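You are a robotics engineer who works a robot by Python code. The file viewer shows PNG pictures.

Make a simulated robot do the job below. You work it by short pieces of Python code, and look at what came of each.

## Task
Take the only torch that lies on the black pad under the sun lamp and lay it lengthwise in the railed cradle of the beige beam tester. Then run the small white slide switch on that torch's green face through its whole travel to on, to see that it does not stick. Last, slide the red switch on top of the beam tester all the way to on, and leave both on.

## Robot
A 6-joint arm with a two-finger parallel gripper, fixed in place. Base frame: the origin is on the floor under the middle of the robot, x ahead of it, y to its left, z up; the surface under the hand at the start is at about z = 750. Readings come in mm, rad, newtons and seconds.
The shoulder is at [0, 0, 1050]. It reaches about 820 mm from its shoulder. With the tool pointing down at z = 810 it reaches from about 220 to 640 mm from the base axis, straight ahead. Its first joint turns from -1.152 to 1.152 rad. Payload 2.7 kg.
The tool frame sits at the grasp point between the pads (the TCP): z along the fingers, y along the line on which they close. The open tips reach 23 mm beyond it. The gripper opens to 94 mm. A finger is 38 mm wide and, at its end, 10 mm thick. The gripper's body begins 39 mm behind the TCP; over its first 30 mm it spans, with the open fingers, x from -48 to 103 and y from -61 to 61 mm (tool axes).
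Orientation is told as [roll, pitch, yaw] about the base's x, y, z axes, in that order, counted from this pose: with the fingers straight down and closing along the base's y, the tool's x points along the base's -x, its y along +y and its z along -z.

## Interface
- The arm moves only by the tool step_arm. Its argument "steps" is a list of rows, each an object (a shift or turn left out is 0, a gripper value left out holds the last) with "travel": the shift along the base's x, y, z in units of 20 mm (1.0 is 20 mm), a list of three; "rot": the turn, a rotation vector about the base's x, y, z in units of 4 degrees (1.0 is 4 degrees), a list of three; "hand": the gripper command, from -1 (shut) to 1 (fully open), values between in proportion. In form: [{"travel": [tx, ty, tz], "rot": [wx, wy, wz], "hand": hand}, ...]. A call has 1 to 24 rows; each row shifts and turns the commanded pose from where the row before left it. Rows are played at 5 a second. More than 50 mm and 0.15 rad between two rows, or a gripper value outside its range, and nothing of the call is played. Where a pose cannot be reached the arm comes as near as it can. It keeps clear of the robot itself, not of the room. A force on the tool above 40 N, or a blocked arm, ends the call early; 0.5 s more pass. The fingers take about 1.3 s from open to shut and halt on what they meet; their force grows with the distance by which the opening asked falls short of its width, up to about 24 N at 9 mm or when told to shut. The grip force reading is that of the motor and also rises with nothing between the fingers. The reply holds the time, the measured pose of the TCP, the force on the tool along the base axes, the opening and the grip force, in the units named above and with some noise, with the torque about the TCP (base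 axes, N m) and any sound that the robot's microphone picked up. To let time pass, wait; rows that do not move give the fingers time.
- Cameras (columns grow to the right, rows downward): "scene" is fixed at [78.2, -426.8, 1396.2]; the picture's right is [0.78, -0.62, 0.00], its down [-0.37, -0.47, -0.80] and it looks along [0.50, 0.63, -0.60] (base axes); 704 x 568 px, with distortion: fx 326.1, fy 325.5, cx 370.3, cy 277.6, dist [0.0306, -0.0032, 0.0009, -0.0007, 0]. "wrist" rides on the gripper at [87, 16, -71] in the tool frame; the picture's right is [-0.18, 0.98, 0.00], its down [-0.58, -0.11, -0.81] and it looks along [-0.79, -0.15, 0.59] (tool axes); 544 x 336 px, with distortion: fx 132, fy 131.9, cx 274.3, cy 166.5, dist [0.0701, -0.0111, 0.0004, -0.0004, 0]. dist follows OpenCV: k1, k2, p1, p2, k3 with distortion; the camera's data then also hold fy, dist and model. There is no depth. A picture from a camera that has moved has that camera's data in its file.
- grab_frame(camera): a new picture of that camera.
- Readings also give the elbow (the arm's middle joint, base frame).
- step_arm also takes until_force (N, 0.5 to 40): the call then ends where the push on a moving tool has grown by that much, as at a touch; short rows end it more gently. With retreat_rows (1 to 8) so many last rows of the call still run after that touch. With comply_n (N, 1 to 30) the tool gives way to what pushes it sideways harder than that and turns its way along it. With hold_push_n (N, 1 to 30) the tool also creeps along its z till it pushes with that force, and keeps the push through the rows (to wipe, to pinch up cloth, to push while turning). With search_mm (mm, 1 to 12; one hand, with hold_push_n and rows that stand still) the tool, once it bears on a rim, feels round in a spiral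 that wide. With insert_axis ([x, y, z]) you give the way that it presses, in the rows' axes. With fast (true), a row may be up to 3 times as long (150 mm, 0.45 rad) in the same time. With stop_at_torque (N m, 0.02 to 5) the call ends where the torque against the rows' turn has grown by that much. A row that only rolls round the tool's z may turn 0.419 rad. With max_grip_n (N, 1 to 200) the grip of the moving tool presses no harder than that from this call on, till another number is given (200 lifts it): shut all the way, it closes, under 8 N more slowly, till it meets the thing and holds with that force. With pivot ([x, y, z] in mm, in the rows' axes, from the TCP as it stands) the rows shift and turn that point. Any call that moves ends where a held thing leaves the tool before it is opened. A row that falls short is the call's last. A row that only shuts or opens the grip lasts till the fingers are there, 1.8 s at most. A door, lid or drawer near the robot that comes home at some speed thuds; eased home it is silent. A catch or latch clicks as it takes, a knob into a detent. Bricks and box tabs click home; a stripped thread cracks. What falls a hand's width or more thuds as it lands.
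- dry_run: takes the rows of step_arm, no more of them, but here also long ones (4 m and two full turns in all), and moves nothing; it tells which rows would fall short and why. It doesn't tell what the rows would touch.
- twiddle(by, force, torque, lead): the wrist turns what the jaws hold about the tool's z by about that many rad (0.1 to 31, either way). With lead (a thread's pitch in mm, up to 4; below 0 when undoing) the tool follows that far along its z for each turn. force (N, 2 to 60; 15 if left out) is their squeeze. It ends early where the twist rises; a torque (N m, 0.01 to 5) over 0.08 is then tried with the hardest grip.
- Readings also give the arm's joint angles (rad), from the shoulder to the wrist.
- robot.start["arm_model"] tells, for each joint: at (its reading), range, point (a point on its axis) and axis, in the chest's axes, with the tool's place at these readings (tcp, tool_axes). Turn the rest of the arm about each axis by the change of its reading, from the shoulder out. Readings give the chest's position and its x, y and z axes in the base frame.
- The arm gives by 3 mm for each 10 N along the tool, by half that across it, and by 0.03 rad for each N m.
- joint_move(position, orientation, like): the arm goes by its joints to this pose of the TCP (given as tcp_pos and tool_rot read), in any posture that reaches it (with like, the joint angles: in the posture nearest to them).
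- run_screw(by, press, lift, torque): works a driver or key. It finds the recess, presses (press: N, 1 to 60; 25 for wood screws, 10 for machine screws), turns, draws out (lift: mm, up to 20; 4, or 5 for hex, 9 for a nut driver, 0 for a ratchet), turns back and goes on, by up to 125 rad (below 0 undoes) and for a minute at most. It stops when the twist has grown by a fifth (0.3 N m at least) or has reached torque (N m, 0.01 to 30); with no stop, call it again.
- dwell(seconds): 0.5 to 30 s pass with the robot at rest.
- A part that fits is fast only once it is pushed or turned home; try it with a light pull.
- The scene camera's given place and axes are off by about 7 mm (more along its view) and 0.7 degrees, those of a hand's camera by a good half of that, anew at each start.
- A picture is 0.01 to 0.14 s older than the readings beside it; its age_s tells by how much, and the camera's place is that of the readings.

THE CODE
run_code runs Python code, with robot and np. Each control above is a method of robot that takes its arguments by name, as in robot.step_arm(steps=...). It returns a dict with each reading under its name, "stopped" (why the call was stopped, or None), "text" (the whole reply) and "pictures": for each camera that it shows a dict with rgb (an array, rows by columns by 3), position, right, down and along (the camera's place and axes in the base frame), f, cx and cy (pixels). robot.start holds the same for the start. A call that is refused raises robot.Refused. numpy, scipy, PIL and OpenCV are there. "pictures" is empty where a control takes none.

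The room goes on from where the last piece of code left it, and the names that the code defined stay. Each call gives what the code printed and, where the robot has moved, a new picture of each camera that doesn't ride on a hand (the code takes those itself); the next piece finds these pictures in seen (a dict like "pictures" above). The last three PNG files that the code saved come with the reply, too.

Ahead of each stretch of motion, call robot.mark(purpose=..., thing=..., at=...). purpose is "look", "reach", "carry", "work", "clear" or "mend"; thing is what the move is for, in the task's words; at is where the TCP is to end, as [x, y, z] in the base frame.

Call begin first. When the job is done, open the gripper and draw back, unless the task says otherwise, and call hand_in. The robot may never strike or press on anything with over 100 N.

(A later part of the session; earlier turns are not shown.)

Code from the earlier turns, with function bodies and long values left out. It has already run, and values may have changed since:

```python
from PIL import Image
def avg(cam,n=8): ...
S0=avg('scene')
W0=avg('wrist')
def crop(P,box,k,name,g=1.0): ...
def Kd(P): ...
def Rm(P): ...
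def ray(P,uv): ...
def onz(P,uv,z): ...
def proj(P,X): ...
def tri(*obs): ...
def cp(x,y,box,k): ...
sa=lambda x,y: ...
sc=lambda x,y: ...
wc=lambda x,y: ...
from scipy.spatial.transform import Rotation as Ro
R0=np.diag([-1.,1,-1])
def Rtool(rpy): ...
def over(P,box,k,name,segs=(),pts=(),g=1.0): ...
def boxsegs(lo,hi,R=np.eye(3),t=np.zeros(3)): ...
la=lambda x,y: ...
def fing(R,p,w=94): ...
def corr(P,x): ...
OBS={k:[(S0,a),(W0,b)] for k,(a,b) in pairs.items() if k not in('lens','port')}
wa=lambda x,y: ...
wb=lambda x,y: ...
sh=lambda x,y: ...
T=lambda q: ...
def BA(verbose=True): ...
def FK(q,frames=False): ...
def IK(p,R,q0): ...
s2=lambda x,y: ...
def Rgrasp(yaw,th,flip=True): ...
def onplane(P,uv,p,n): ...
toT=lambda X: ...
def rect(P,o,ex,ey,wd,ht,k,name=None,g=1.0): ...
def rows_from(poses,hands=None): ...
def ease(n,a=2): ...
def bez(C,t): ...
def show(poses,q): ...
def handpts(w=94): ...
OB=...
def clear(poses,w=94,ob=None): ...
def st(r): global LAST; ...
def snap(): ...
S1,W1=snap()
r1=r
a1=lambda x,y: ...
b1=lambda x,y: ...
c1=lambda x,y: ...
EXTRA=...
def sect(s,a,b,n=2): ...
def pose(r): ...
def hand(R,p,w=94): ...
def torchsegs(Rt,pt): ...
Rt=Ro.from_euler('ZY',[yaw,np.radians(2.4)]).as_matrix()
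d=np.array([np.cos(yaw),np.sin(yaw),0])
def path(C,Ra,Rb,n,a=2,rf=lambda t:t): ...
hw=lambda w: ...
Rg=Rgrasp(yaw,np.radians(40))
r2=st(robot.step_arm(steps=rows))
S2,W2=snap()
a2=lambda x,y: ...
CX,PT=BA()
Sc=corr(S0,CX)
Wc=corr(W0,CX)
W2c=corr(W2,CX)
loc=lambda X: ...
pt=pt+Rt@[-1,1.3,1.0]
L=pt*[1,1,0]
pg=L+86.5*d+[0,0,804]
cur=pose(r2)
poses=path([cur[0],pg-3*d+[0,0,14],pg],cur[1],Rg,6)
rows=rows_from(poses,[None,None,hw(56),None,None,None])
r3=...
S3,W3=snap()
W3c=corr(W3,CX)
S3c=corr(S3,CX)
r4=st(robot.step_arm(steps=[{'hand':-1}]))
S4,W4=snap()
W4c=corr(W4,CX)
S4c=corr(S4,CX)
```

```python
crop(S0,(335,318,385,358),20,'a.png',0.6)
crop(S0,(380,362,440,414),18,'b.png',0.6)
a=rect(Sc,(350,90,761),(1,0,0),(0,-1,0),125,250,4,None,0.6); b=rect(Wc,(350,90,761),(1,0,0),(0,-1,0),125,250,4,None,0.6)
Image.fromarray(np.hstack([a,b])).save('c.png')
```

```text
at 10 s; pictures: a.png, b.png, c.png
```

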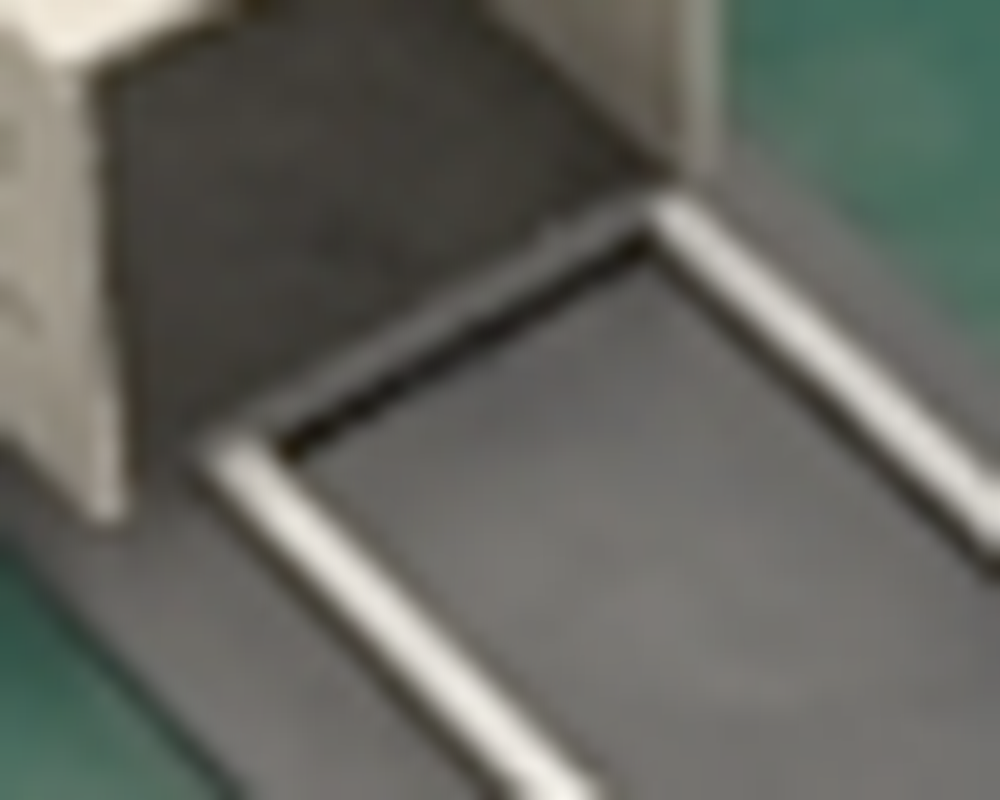

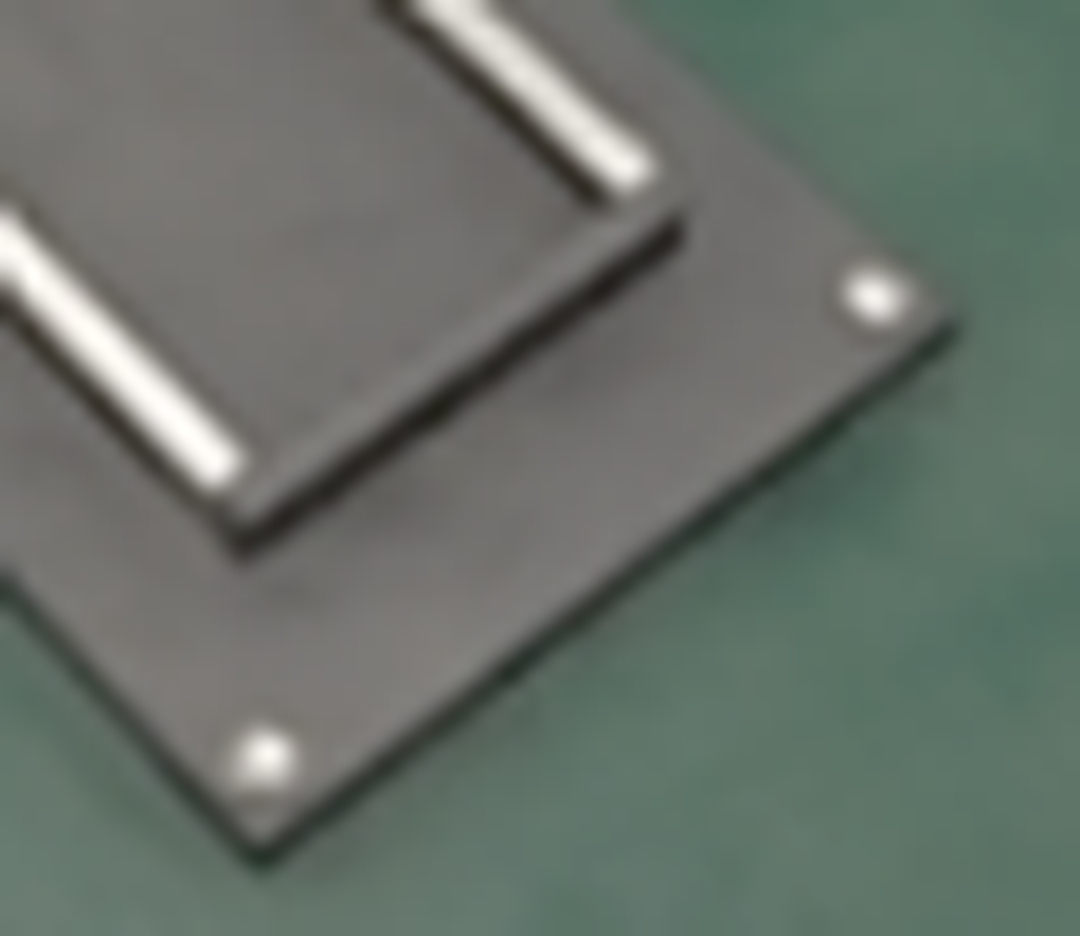

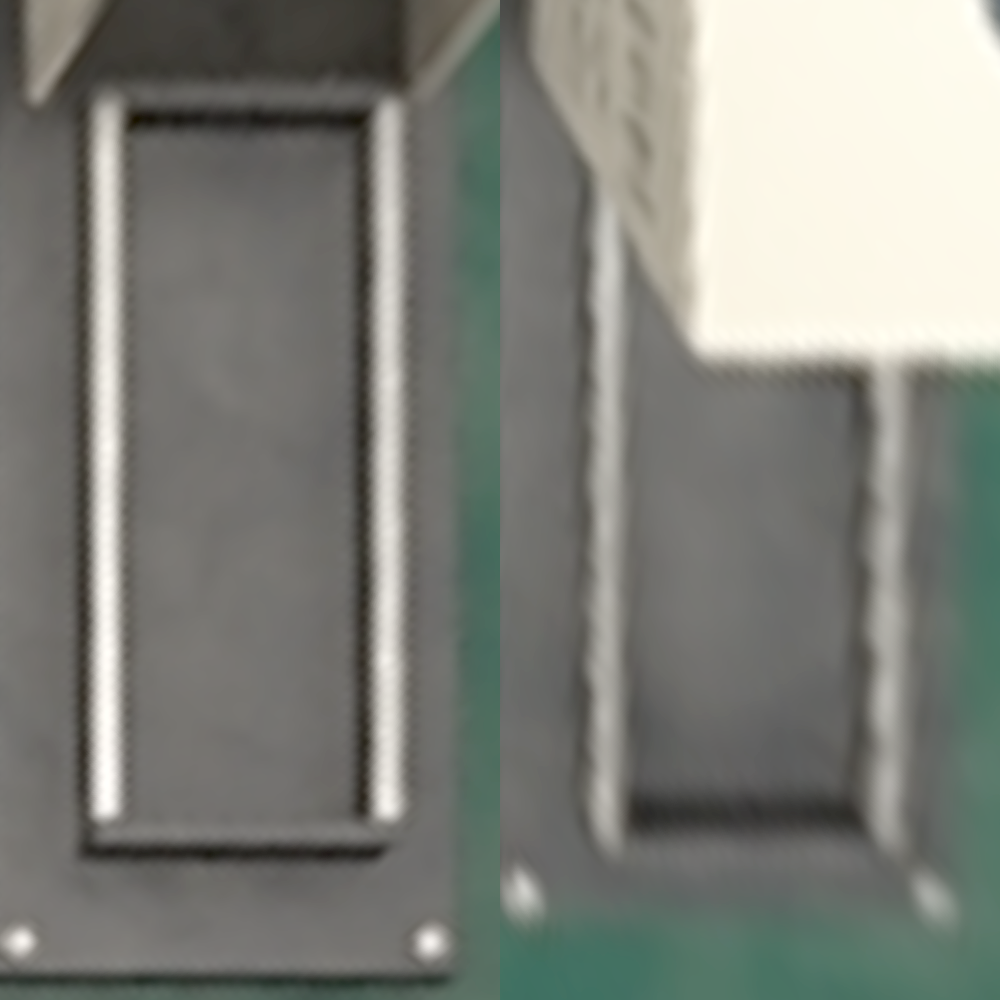

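```python
def meanpose(P):
    Rcam=Rm(P); R=Rcam@CAMR.T; return P['position']-R@CAMP,R
ests=[(pose(r_)[1].T@(P['position']-pose(r_)[0]),pose(r_)[1].T@Rm(P)) for r_,P in ((robot.start,W0),(r1,W1),(r2,W2),(r3,W3),(r4,W4))]
for e in ests: print(e[0],np.round(np.degrees(Ro.from_matrix(e[1]@ests[0][1].T).as_rotvec()),2).tolist())
CAMP=np.mean([e[0] for e in ests],0); CAMR=Ro.from_matrix([e[1] for e in ests]).mean().as_matrix()
print([meanpose(P)[0] for P in (W0,W1,W2,W3,W4)])
print([robot.grab_frame(camera='wrist')['pictures']['wrist']['position'] for _ in range(4)])
cur=meanpose(W4); pG,RG=cur
TinH=(RG.T@(pt+Rt@[-1,-0.5,0]-pG),RG.T@Rt); print(TinH[0])
pl=cur[0]-38*d+[0,0,36]
poses=path([cur[0],cur[0]-6*d+[0,0,24],pl],cur[1],cur[1],5)
rows=rows_from(poses); print(robot.dry_run(steps=rows)['text']); print(clear(poses,34))
robot.mark(purpose='carry',thing='torch',at=pl.tolist())
r5=st(robot.step_arm(steps=rows))
S5,W5=snap(); W5c=corr(W5,CX); S5c=corr(S5,CX); p5,R5=meanpose(W5)
ts=torchsegs(R5@TinH[1],p5+R5@TinH[0])
over(W5c,(180,0,380,200),5,'a.png',ts,g=0.6)
over(S5c,(350,205,450,290),11,'c.png',ts,g=0.6)
```

```text
[ 87.3  16.8 -72. ] [0.0, 0.0, 0.0]
[ 85.9  17.6 -71.4] [0.21, 0.01, -0.14]
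[ 85.9  16.7 -71.8] [0.17, -0.16, -0.08]
[ 86.2  15.4 -72.1] [0.14, 0.02, -0.22]
[ 86.5  17.2 -71. ] [0.13, -0.09, -0.05]
[array([ 281.2,  355. , 1084.7]), array([660.4, 260.9, 850.7]), array([696. , 142.3, 837.8]), array([712.1, 139.4, 808.2]), array([711.2, 139.4, 809.2])]
[array([724.6, 116.5, 919.5]), array([724.6, 116.5, 919.5]), array([724.6, 116.5, 919.5]), array([724.6, 116.5, 919.5])]
[-81.8   1.1 -33.4]
every row is in reach
{'lamp': (22, 5), 'bin': (149, 5), 'box': (115, 5), 'hood': (124, 5), 'red': (161, 5), 'table': (23, 0), 'sock': (103, 0)}
clock: 11.7
tcp_pos: [675.4, 153.7, 844.5]
tool_rot: [0.003, 0.693, 2.778]
contact_force: [0.5, 0.4, -2.3]
ft_torque: [-0.01, 0.01, -0.01]
gripper_width: 33.8
finger_force: 24.1
joint angles: [-0.37, 1.248, 0.0, 1.0, -0.955, 0.553, -1.655]
elbow: [293.1, 111.8, 1125.7]
joints allow a turn about the tool's z of: [4.538, -1.222]
chest position: [-0.2, -0.5, 1050.2]
chest axes: [[1.0, 0.0, 0.0], [0.0, 1.0, 0.0], [0.0, 0.0, 1.0]]
at 12 s; pictures: scene, a.png, c.png
```

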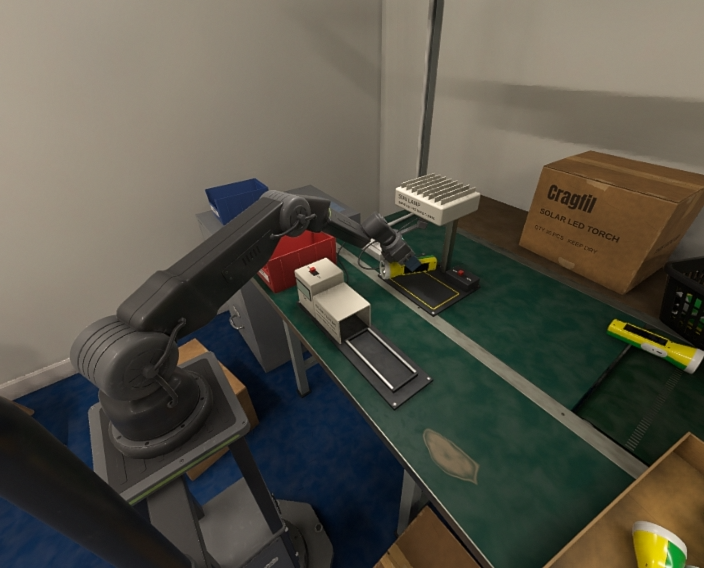

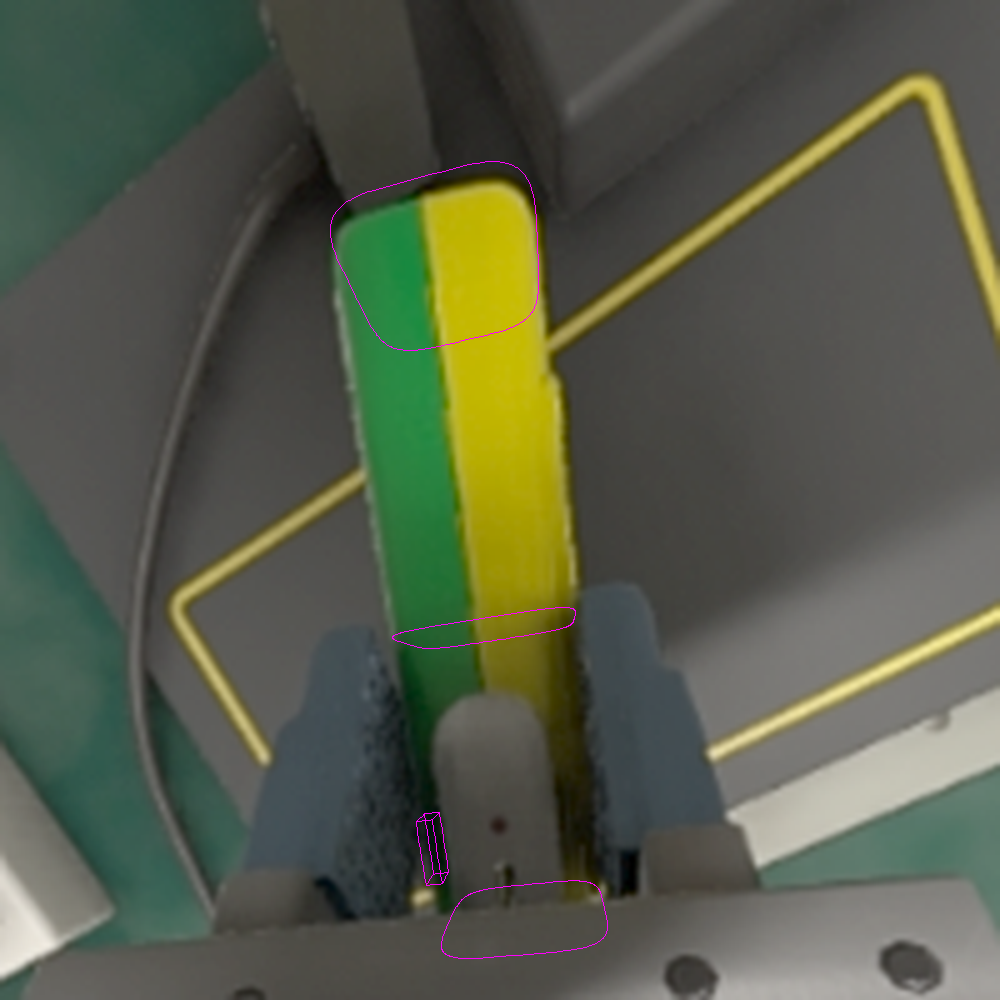

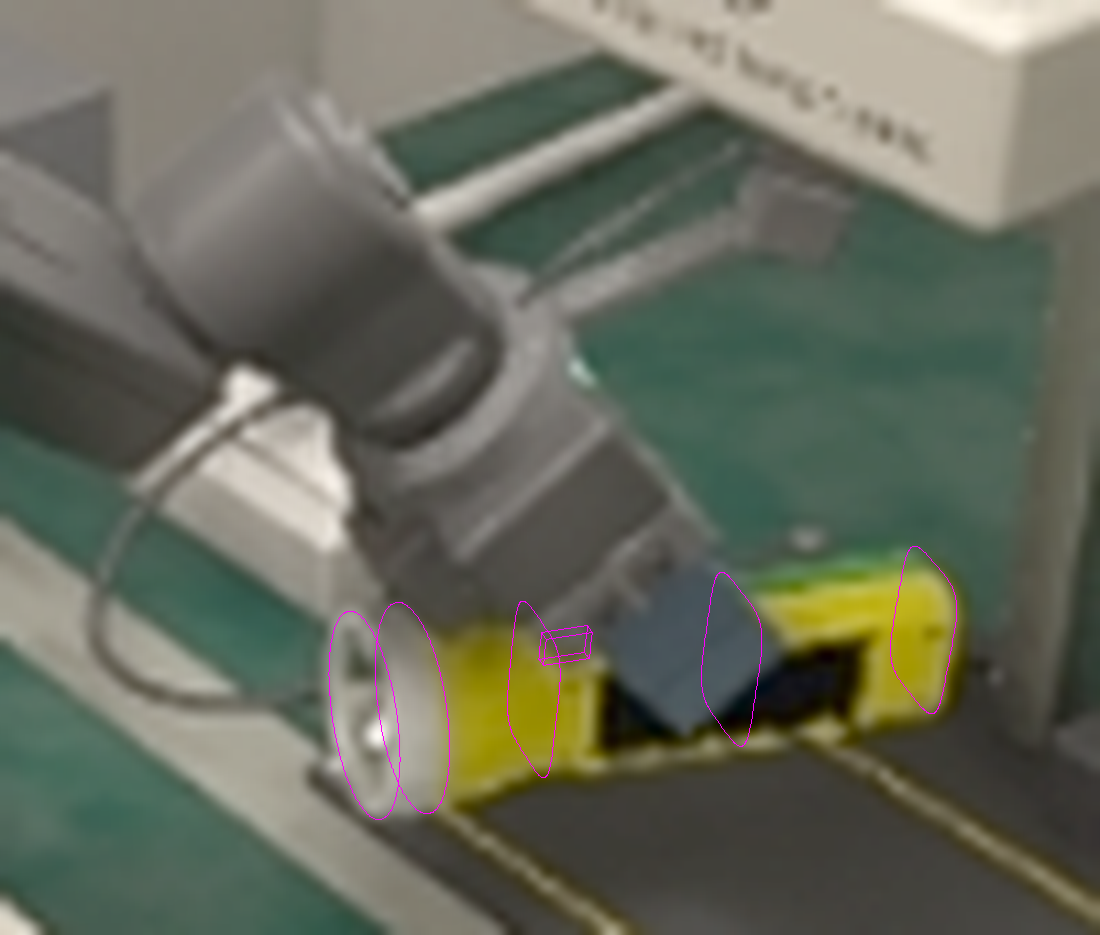

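```python
RtC=Ro.from_euler('ZY',[-90,2.4],degrees=True).as_matrix(); ptC=np.array([411.5,58,782.6])
RP=RtC@TinH[1].T; pP=ptC-RP@TinH[0]; print(pP)
ph=pP+[0,-2,24]
poses=path([p5,(600,120,875),(470,-50,880),(412,-34,862),ph],R5,RP,16,rf=lambda t:t/0.9)
show(poses,r5['joint angles']); print(clear(poses,34))
TP=np.concatenate(torchsegs(TinH[1],TinH[0]))
def clearpts(H,poses):
    out={}
    for k,(a,b) in OB.items():
        m=[]
        for p,R in poses:
            X=H@R.T+p; D=np.maximum(np.array(a)-X,X-np.array(b)); m.append(np.min(np.linalg.norm(np.maximum(D,0),axis=1)+np.minimum(D.max(1),0)))
        out[k]=(round(float(min(m))),int(np.argmin(m)))
    return out
print(clearpts(TP,poses))
rows=rows_from(poses); dr=robot.dry_run(steps=rows)['text']; print(dr)
if dr.startswith('every') and clearpts(TP,poses)['hood'][0]>=9 and clear(poses,34)['hood'][0]>=9 and clear(poses,34)['lamp'][0]>=12:
    robot.mark(purpose='carry',thing='torch',at=ph.tolist())
    r6=st(robot.step_arm(steps=rows))
    S6,W6=snap(); W6c=corr(W6,CX); S6c=corr(S6,CX); p6,R6=meanpose(W6); print(p6)
    ts=torchsegs(R6@TinH[1],p6+R6@TinH[0])
    crop(W6,(0,0,544,336),2,'a.png',0.7)
    over(S6c,(320,270,440,410),8,'c.png',ts,g=0.6)
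```

```text
[412.3 -26.3 809.1]
[675.8 153.2 845.6] [-0.37, 1.25, 1.0, -0.95, 0.55, -1.66] 0.0 wrist [573.5 192.3 978.1] cam [690.5 130.4 955.7]
[668.4 149.5 848.3] [-0.37, 1.21, 1.06, -0.99, 0.56, -1.59] 0.0 wrist [567.4 192.  980.9] cam [682.4 126.3 958.4]
[652.7 139.9 853.2] [-0.37, 1.15, 1.17, -1.05, 0.57, -1.46] 0.0 wrist [554.6 188.8 985.8] cam [665.1 115.9 963.4]
[627.3 121.  859.4] [-0.36, 1.07, 1.33, -1.14, 0.59, -1.29] 0.0 wrist [534.3 179.  992. ] cam [637.4  95.9 969.6]
[600.6  98.6 864.1] [-0.34, 0.99, 1.48, -1.2, 0.61, -1.14] 0.0 wrist [513.6 165.3 996.7] cam [608.2  72.7 974.3]
[573.5  74.9 867.4] [-0.32, 0.92, 1.61, -1.24, 0.63, -1.01] 0.0 wrist [ 493.3  149.6 1000. ] cam [578.6  48.4 977.6]
[546.8  51.4 869.3] [-0.3, 0.87, 1.73, -1.27, 0.65, -0.9] 0.0 wrist [ 474.1  133.5 1001.9] cam [549.3  24.6 979.5]
[521.1  29.6 869.9] [-0.28, 0.82, 1.82, -1.28, 0.68, -0.8] 0.0 wrist [ 456.7  118.3 1002.5] cam [521.1   2.7 980.1]
[497.3  10.6 869.2] [-0.26, 0.79, 1.9, -1.27, 0.7, -0.72] 0.0 wrist [ 441.7  105.  1001.7] cam [494.7 -16.3 979.3]
[475.6  -5.1 867.2] [-0.25, 0.76, 1.96, -1.25, 0.72, -0.65] 0.0 wrist [429.3  94.3 999.7] cam [470.5 -31.6 977.4]
[456.7 -17.  864. ] [-0.24, 0.75, 2.0, -1.22, 0.74, -0.59] 0.0 wrist [420.2  86.4 996.5] cam [449.  -42.8 974.2]
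[440.8 -25.  859.7] [-0.24, 0.75, 2.02, -1.16, 0.77, -0.55] 0.0 wrist [414.4  81.5 992.2] cam [430.8 -49.9 969.9]
[428.3 -29.4 854.4] [-0.24, 0.76, 2.03, -1.1, 0.79, -0.51] 0.0 wrist [412.2  79.2 986.9] cam [415.9 -53.2 964.6]
[419.3 -30.7 848.1] [-0.25, 0.78, 2.01, -1.02, 0.82, -0.48] 0.0 wrist [413.7  78.9 980.6] cam [404.7 -53.2 958.3]
[414. -30. 841.] [-0.25, 0.8, 2.0, -0.98, 0.84, -0.45] 0.0 wrist [414.7  79.8 973.4] cam [398.1 -51.5 951.2]
[412.4 -28.8 835.8] [-0.26, 0.81, 2.0, -0.99, 0.83, -0.44] 0.0 wrist [413.1  80.9 968.2] cam [396.5 -50.4 946. ]
[412.3 -28.3 833.1] [-0.26, 0.82, 2.0, -0.99, 0.83, -0.43] 0.0 wrist [412.9  81.5 965.5] cam [396.4 -49.9 943.3]
{'lamp': (10, 3), 'bin': (149, 0), 'box': (77, 5), 'hood': (25, 16), 'red': (136, 16), 'table': (47, 16), 'sock': (106, 0)}
{'lamp': (150, 5), 'bin': (159, 1), 'box': (76, 5), 'hood': (-12, 8), 'red': (146, 6), 'table': (21, 16), 'sock': (112, 0)}
every row is in reach
at 12 s; pictures: scene
```

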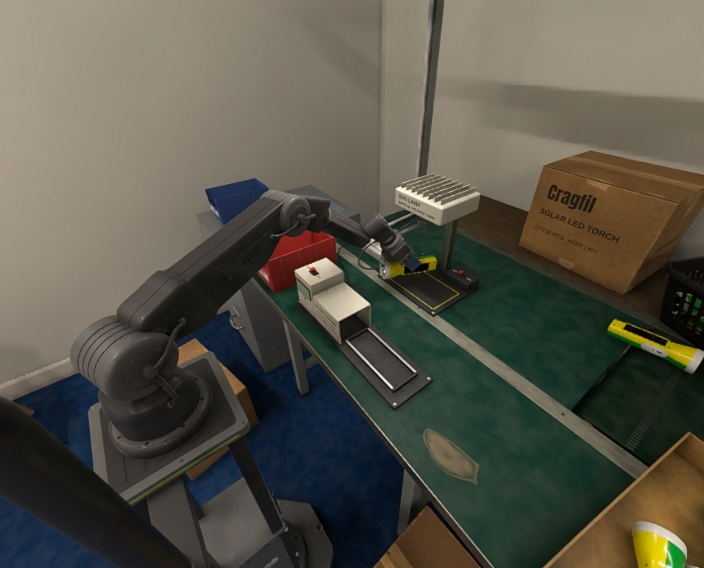

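```python
poses=path([p5,(625,70,846),(560,-60,852),(430,-40,848),ph],R5,RP,16,rf=lambda t:t/0.85)
print(clear(poses,34)); print(clearpts(TP,poses))
rows=rows_from(poses); dr=robot.dry_run(steps=rows)['text']; print(dr)
if dr.startswith('every') and clearpts(TP,poses)['hood'][0]>=9 and clear(poses,34)['hood'][0]>=9 and clear(poses,34)['lamp'][0]>=12:
    robot.mark(purpose='carry',thing='torch',at=ph.tolist())
    r6=st(robot.step_arm(steps=rows))
    S6,W6=snap(); W6c=corr(W6,CX); S6c=corr(S6,CX); p6,R6=meanpose(W6); print(p6)
    ts=torchsegs(R6@TinH[1],p6+R6@TinH[0])
    crop(W6,(0,0,544,336),2,'a.png',0.7)
    over(S6c,(320,270,440,410),8,'c.png',ts,g=0.6)
```

```text
{'lamp': (21, 3), 'bin': (149, 0), 'box': (108, 3), 'hood': (25, 16), 'red': (136, 16), 'table': (47, 16), 'sock': (106, 0)}
{'lamp': (162, 0), 'bin': (159, 0), 'box': (116, 4), 'hood': (12, 16), 'red': (179, 16), 'table': (21, 16), 'sock': (112, 0)}
every row is in reach
clock: 15.4
tcp_pos: [412.1, -28.2, 832.2]
tool_rot: [0.008, 0.693, 1.578]
contact_force: [0.1, 0.6, -1.4]
ft_torque: [-0.02, -0.03, 0.0]
gripper_width: 33.8
finger_force: 24.2
joint angles: [-0.257, 0.822, 0.0, 1.998, -0.997, 0.824, -0.436]
elbow: [244.7, 68.3, 1247.4]
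joints allow a turn about the tool's z of: [3.316, -2.443]
chest position: [-0.2, -0.5, 1050.2]
chest axes: [[1.0, 0.0, 0.0], [0.0, 1.0, 0.0], [0.0, 0.0, 1.0]]
[411.4 -29.8 831.7]
at 15 s; pictures: scene, a.png, c.png
```

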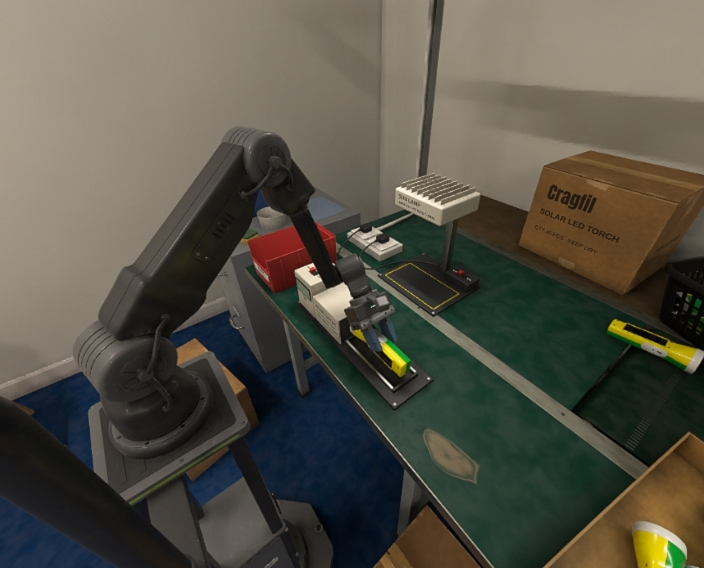

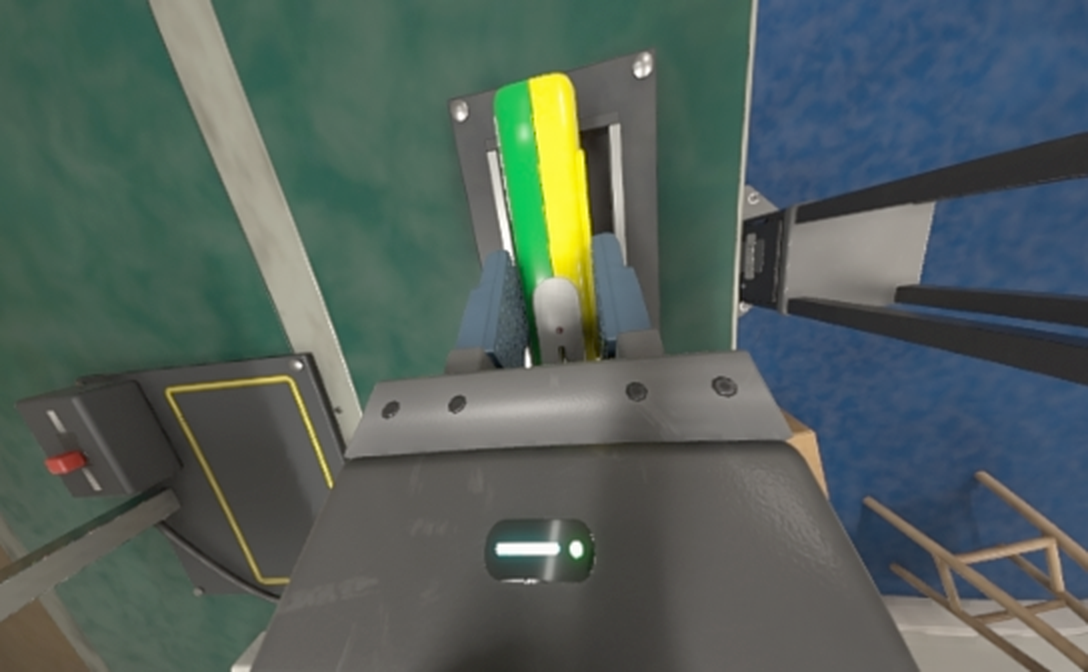

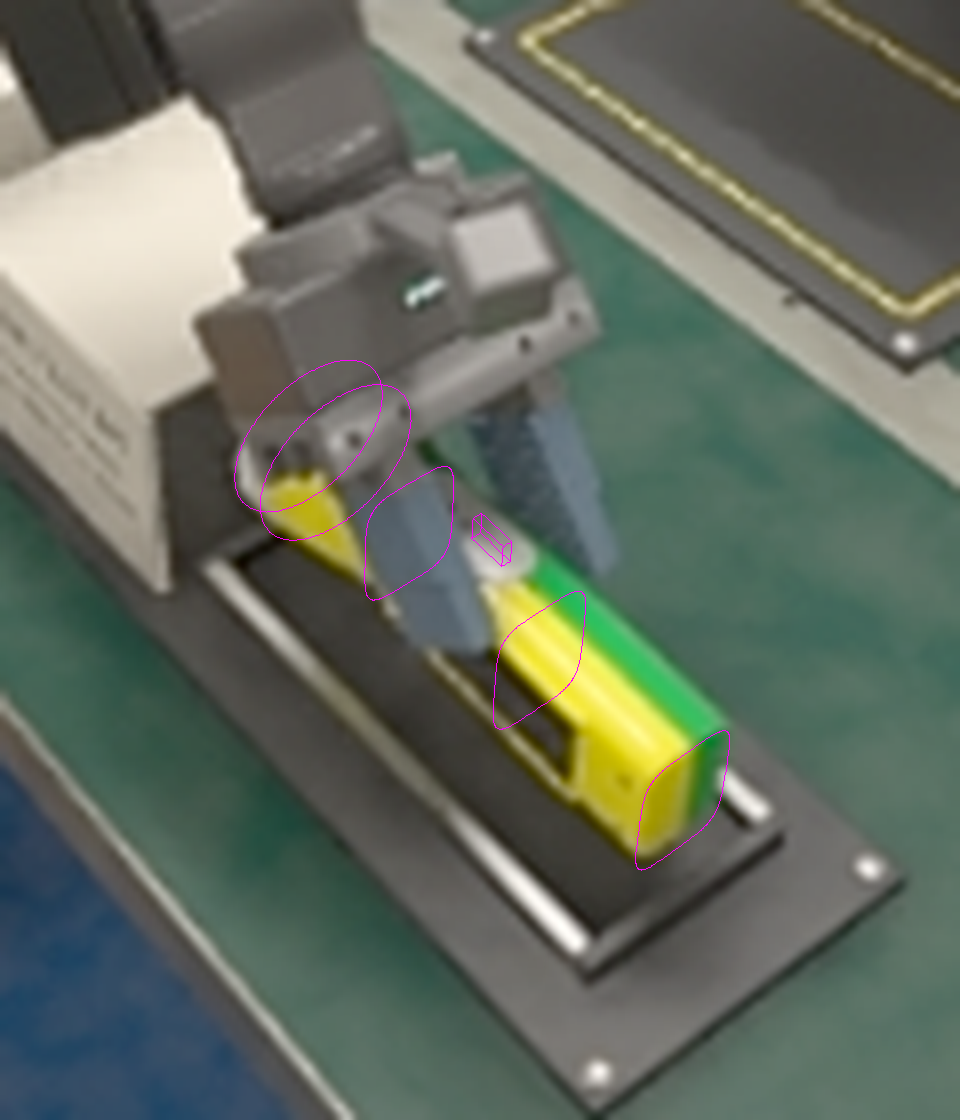

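```python
crop(W6,(215,15,345,125),8,'a.png',0.6)
crop(W6,(60,165,180,310),7,'b.png',0.6)
```

```text
at 15 s; pictures: a.png, b.png
```

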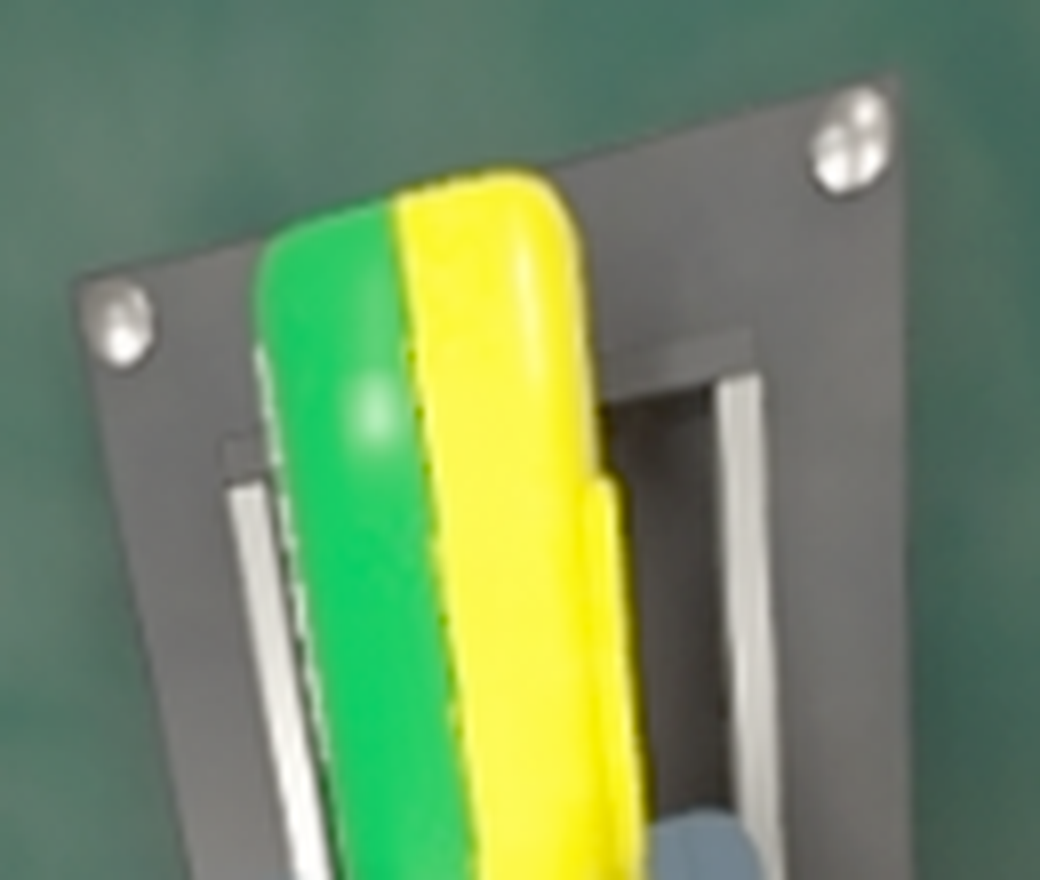

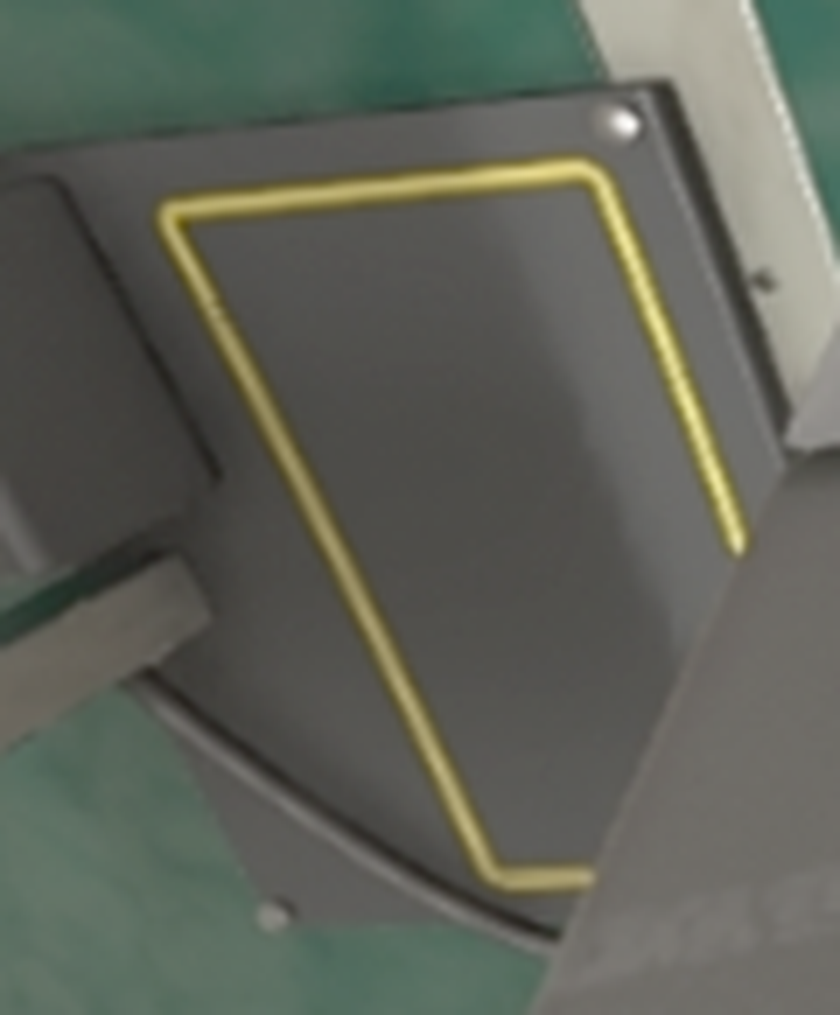

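```python
a6=lambda x,y:cp(x,y,(215,15),8); b6=lambda x,y:cp(x,y,(60,165),7); sb=lambda x,y:cp(x,y,(380,362),18); sf=lambda x,y:cp(x,y,(335,318),20)
OBS['screw near -y']=[(S0,sb(263,760)),OBS['screw near -y'][1],(W6,a6(851,140))]
OBS['screw far -y']=[(S0,sb(874,297)),OBS['screw far -y'][1],(W6,a6(119,323))]
OBS['rail near -y']=[(S0,sb(230,479)),(W6,a6(740,377))]
OBS['rail far -y']=[(S0,sb(640,183)),(W6,a6(246,486))]
OBS['pad screw near -y'].append((W6,b6(619,122)));OBS['pad screw far +y'].append((W6,b6(274,914)))
OBS['yl near -y'].append((W6,b6(592,171)));OBS['yl far -y'].append((W6,b6(168,214)));OBS['yl far +y'].append((W6,b6(495,878)))
EXTRA.append(lambda p:[(p['rail near -y'][2]-p['rail far -y'][2])/0.3])
CX,PT=BA(); Sc=corr(S0,CX);Wc=corr(W0,CX);W6c=corr(W6,CX);S6c=corr(S6,CX);W1c=corr(W1,CX)
zr=PT['rail far -y'][2]
print('front',onz(Sc,sf(228,445),zr),onz(Sc,sf(662,203),zr))
s6=lambda x,y:cp(x,y,(320,270),8)
print('tail seam',tri((W6c,a6(394,200)),(S6c,s6(690,745))),'plate rear',tri((W6c,a2(490,693)),(S6c,s6(524,577))))
print('model',p6+R6@(TinH[0]+TinH[1]@[168,0,21]),p6+R6@(TinH[0]+TinH[1]@[99,0,23]))
crop(S6,(385,345,425,385),24,'a.png',0.6)
```

```text
scene [-0.18 -0.38  0.06] [-5.34  3.92  2.39] wrist [-0.11  0.07 -0.32] [-3.    2.95  3.76] cost 19.50593949131013
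screw near -y [ 357.1 -142.7  756. ] [0.1, 0.2, 0.1]
screw far -y [ 460.8 -142.7  756. ] [0.1, 0.1, 0.0]
hood near [362.7  69.2 835.3] [0.3, 0.8]
hood far [459.6  71.4 836.1] [0.2, 0.3]
box near -y [361.2 193.4 868.7] [0.3, 0.2]
box near +y [360.6 278.3 869.6] [0.1, 0.0]
box far +y [460.8 278.6 869.6] [0.4, 0.2]
red [394.6 240.9 881. ] [0.1, 0.1]
pad screw near +y [633.2 236.5 754.9] [0.2, 0.5, 0.1]
pad screw far +y [833.  236.4 754.9] [0.0, 0.5, 0.2, 0.6]
lamp red [798.9  48.6 795.7] [0.2, 0.4]
pad screw near -y [632.8   1.7 754.9] [0.3, 0.2, 0.2]
yl near -y [645.1  12.7 754.3] [0.1, 0.2, 0.5]
yl near +y [644.7 224.2 754.3] [0.4, 0.1, 0.4]
yl far +y [755.1 225.1 754.4] [0.3, 0.1, 0.7, 0.3, 0.3]
usb [693.7 146.2 802.9] [0.1, 0.1, 0.1]
led [704.5 142.3 802.6] [0.1, 0.2]
yl far -y [755.4  13.5 754.4] [0.4, 0.2, 0.3]
rail near -y [ 374.  -116.3  765.6] [0.1, 0.1]
rail far -y [ 443.7 -116.3  765.6] [0.1, 0.1]
[(-0.0, -1.3), (0.3, 0.6), (-0.2, -1.6), (-0.6, 0.5), (0.3, 0.0), (-0.1, 0.2), (-0.2, -0.1)]
front [375.2  62.6 765.6] [444.4  61.6 765.6]
tail seam (array([ 412. , -114. ,  820.1]), [0.6, 0.6]) plate rear (array([410.8, -44.7, 827.1]), [1.5, 1.5])
model [ 411.2 -114.2  818.9] [410.7 -45.4 824. ]
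at 15 s; pictures: a.png
```

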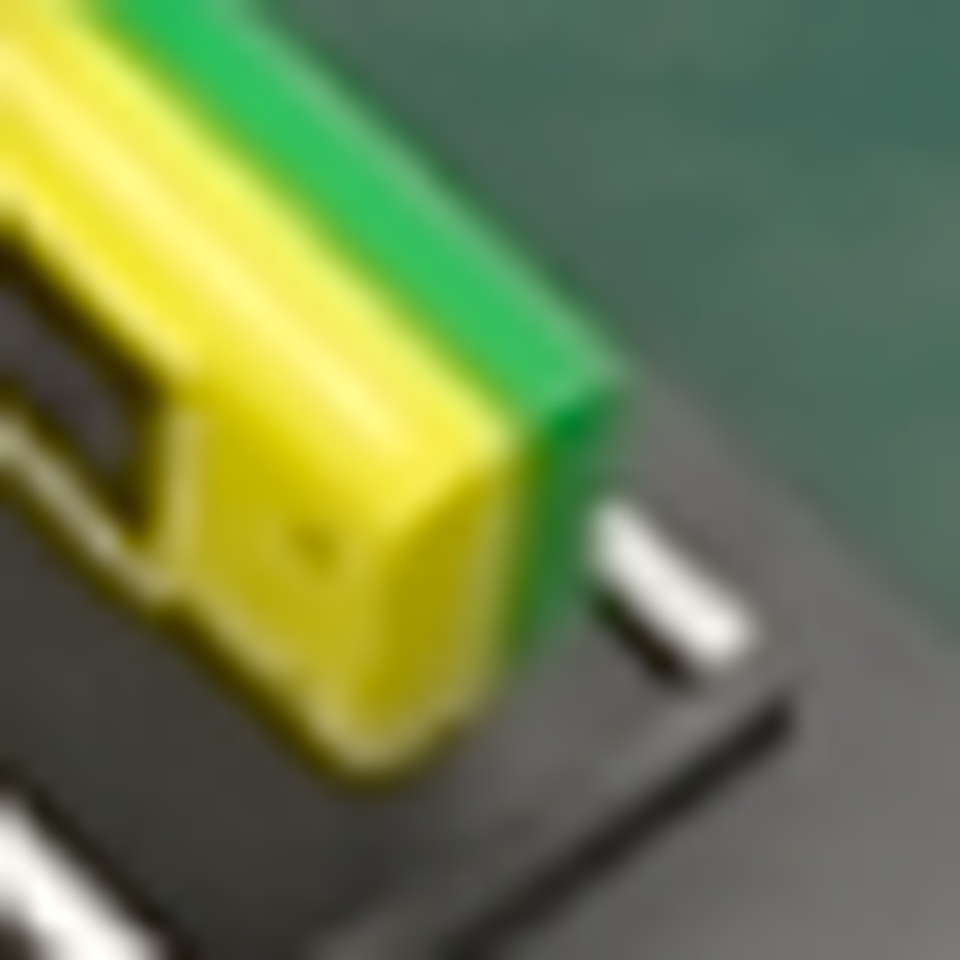

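```python
def mv(*ds,hands=None):
    out=[{'travel':(np.array(x,float)/20).tolist()} for x in ds]
    if hands:
        for o,h in zip(out,hands):
            if h is not None:o['hand']=h
    return out
robot.mark(purpose='carry',thing='torch',at=[409.6,-27,808.5])
r7=st(robot.step_arm(steps=mv((-1.2,1.2,-5),(-0.9,1.0,-6),(0,0,-5),(0,0,-4),(0,0,-2),(0,0,-1.5),(0,0,-1.2),(0,0,-1.0)),until_force=3))
S7,W7=snap(); W7c=corr(W7,CX); S7c=corr(S7,CX); p7,R7=meanpose(W7); print(p7)
ts=torchsegs(R7@TinH[1],p7+R7@TinH[0])
over(W7c,(180,0,380,200),5,'a.png',g=0.6)
over(S7c,(320,270,440,410),8,'c.png',g=0.6)
```

```text
clock: 17.6
tcp_pos: [410.9, -24.3, 809.7]
tool_rot: [0.008, 0.691, 1.578]
contact_force: [0.1, -0.2, -0.2]
ft_torque: [-0.04, -0.03, -0.05]
gripper_width: 33.8
finger_force: 24.0
joint angles: [-0.26, 0.885, 0.0, 1.984, -1.033, 0.801, -0.379]
elbow: [257.2, 66.8, 1230.1]
joints allow a turn about the tool's z of: [3.316, -2.618]
chest position: [-0.2, -0.5, 1050.2]
chest axes: [[1.0, 0.0, 0.0], [0.0, 1.0, 0.0], [0.0, 0.0, 1.0]]
stopped in row 8: the force on the tool changed by as much as was asked; the commanded pose now lies on the row's line, as far along as the tool got
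[411.1 -26.8 809.6]
at 18 s; pictures: scene, a.png, c.png
```

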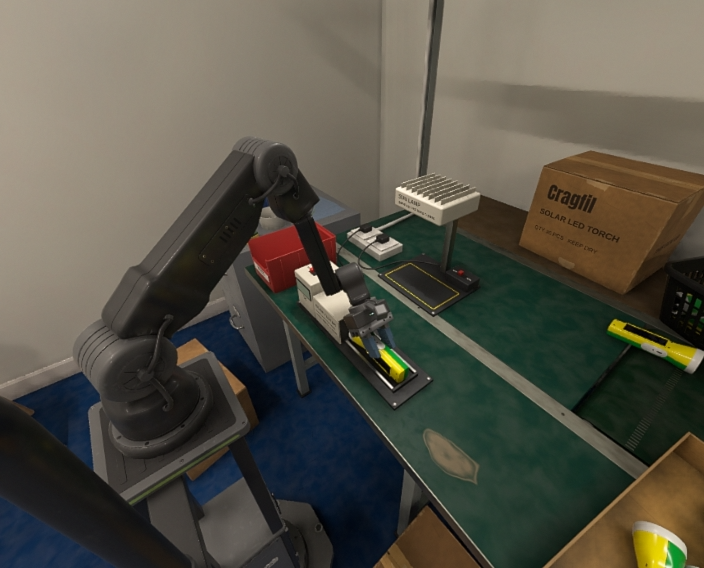

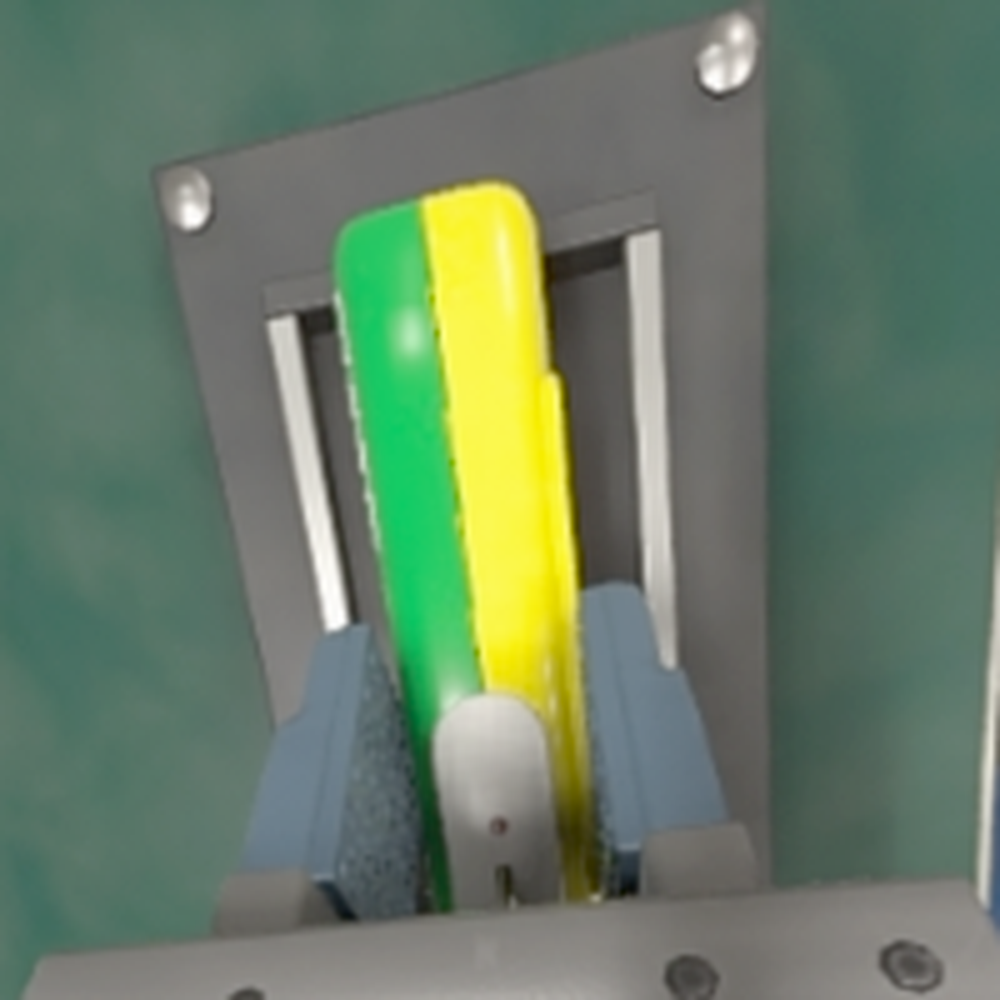

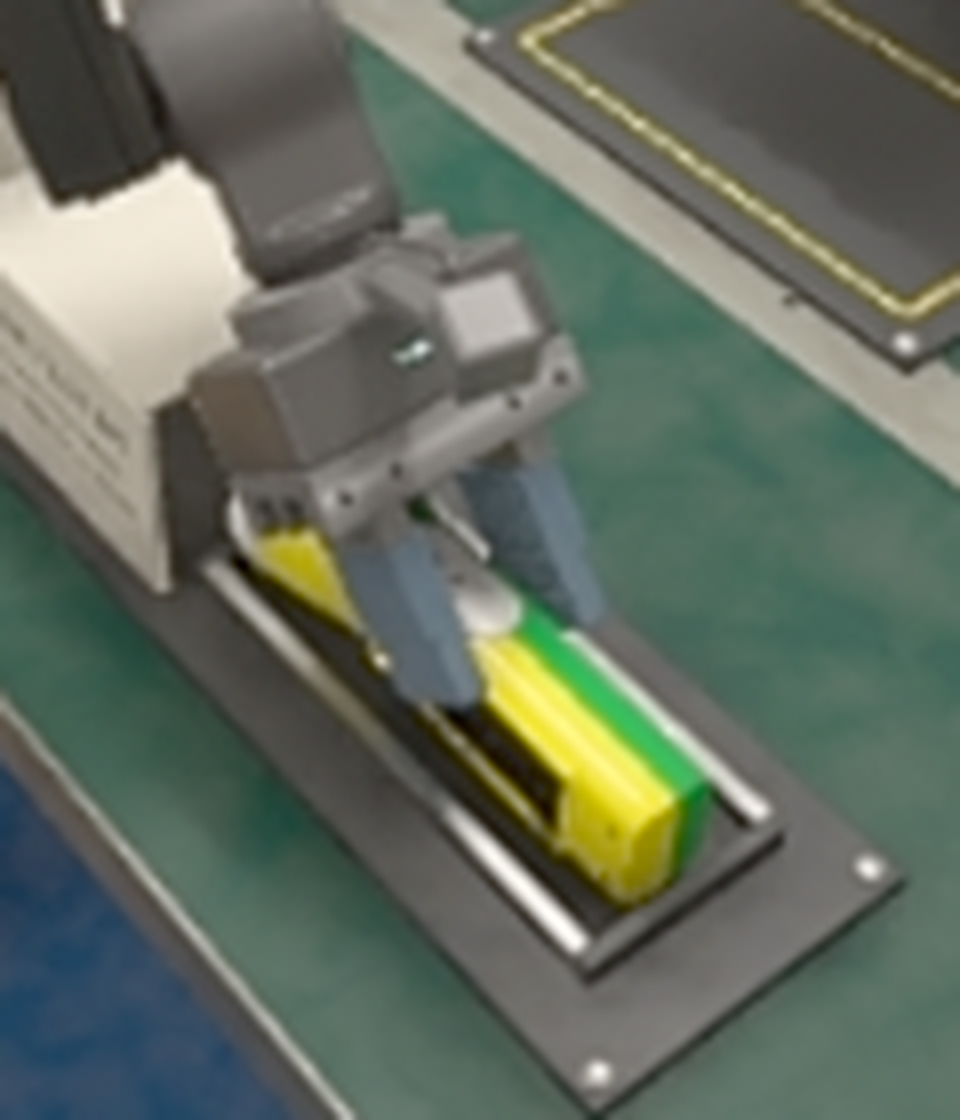

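```python
pT=p7+R7@TinH[0]; RT=R7@TinH[1]; print('lens',pT,'knob rear',pT+RT@[75,19,0],RT[:,0]*100)
Rv=Ro.from_euler('z',1.577).as_matrix()@R0
ps=np.array([p7[0]+0.1,-43,794.5])
poses=path([p7,p7+[0,-8,-2],ps],R7,Rv,7)
rows=rows_from(poses); print(robot.dry_run(steps=rows)['text'],clear(poses,50))
robot.mark(purpose='clear',thing='torch',at=p7.tolist())
st(robot.step_arm(steps=[{'hand':hw(49)}]))
robot.mark(purpose='reach',thing="white slide switch on the torch's green face",at=ps.tolist())
r8=st(robot.step_arm(steps=rows))
S8,W8=snap(); W8c=corr(W8,CX); S8c=corr(S8,CX); p8,R8=meanpose(W8); print(p8)
over(W8c,(180,40,380,240),5,'a.png',g=0.6)
over(W8c,(180,40,380,240),5,'b.png',torchsegs(RT,pT),g=0.6)
over(S8c,(320,270,440,410),8,'c.png',g=0.6)
```

```text
lens [409.6  57.5 783.1] knob rear [429.2 -17.3 779.9] [  0.8 -99.9  -4.2]
every row is in reach {'lamp': (208, 2), 'bin': (241, 0), 'box': (97, 0), 'hood': (9, 0), 'red': (121, 0), 'table': (16, 7), 'sock': (317, 0)}
clock: 18.3
tcp_pos: [411.0, -24.3, 809.7]
tool_rot: [0.008, 0.691, 1.578]
contact_force: [0.2, -0.2, 0.4]
mean force: [-0.16, -0.09, -0.29]
ft_torque: [0.01, -0.03, 0.04]
gripper_width: 49.2
finger_force: 0.0
joint angles: [-0.26, 0.885, 0.0, 1.984, -1.033, 0.801, -0.379]
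elbow: [257.2, 66.8, 1230.1]
joints allow a turn about the tool's z of: [3.316, -2.618]
chest position: [-0.2, -0.5, 1050.2]
chest axes: [[1.0, 0.0, 0.0], [0.0, 1.0, 0.0], [0.0, 0.0, 1.0]]
clock: 20.1
tcp_pos: [411.2, -42.4, 793.3]
tool_rot: [-0.001, 0.003, 1.571]
contact_force: [0.5, 0.4, 0.5]
ft_torque: [-0.01, -0.01, -0.01]
gripper_width: 49.2
finger_force: 0.1
joint angles: [-0.017, 0.824, 0.0, 1.899, -0.007, 0.417, -1.546]
elbow: [254.8, 5.3, 1247.0]
joints allow a turn about the tool's z of: [4.538, -1.396]
chest position: [-0.2, -0.5, 1050.2]
chest axes: [[1.0, 0.0, 0.0], [0.0, 1.0, 0.0], [0.0, 0.0, 1.0]]
[411.1 -43.9 792.8]
at 20 s; pictures: scene, a.png, b.png, c.png
```

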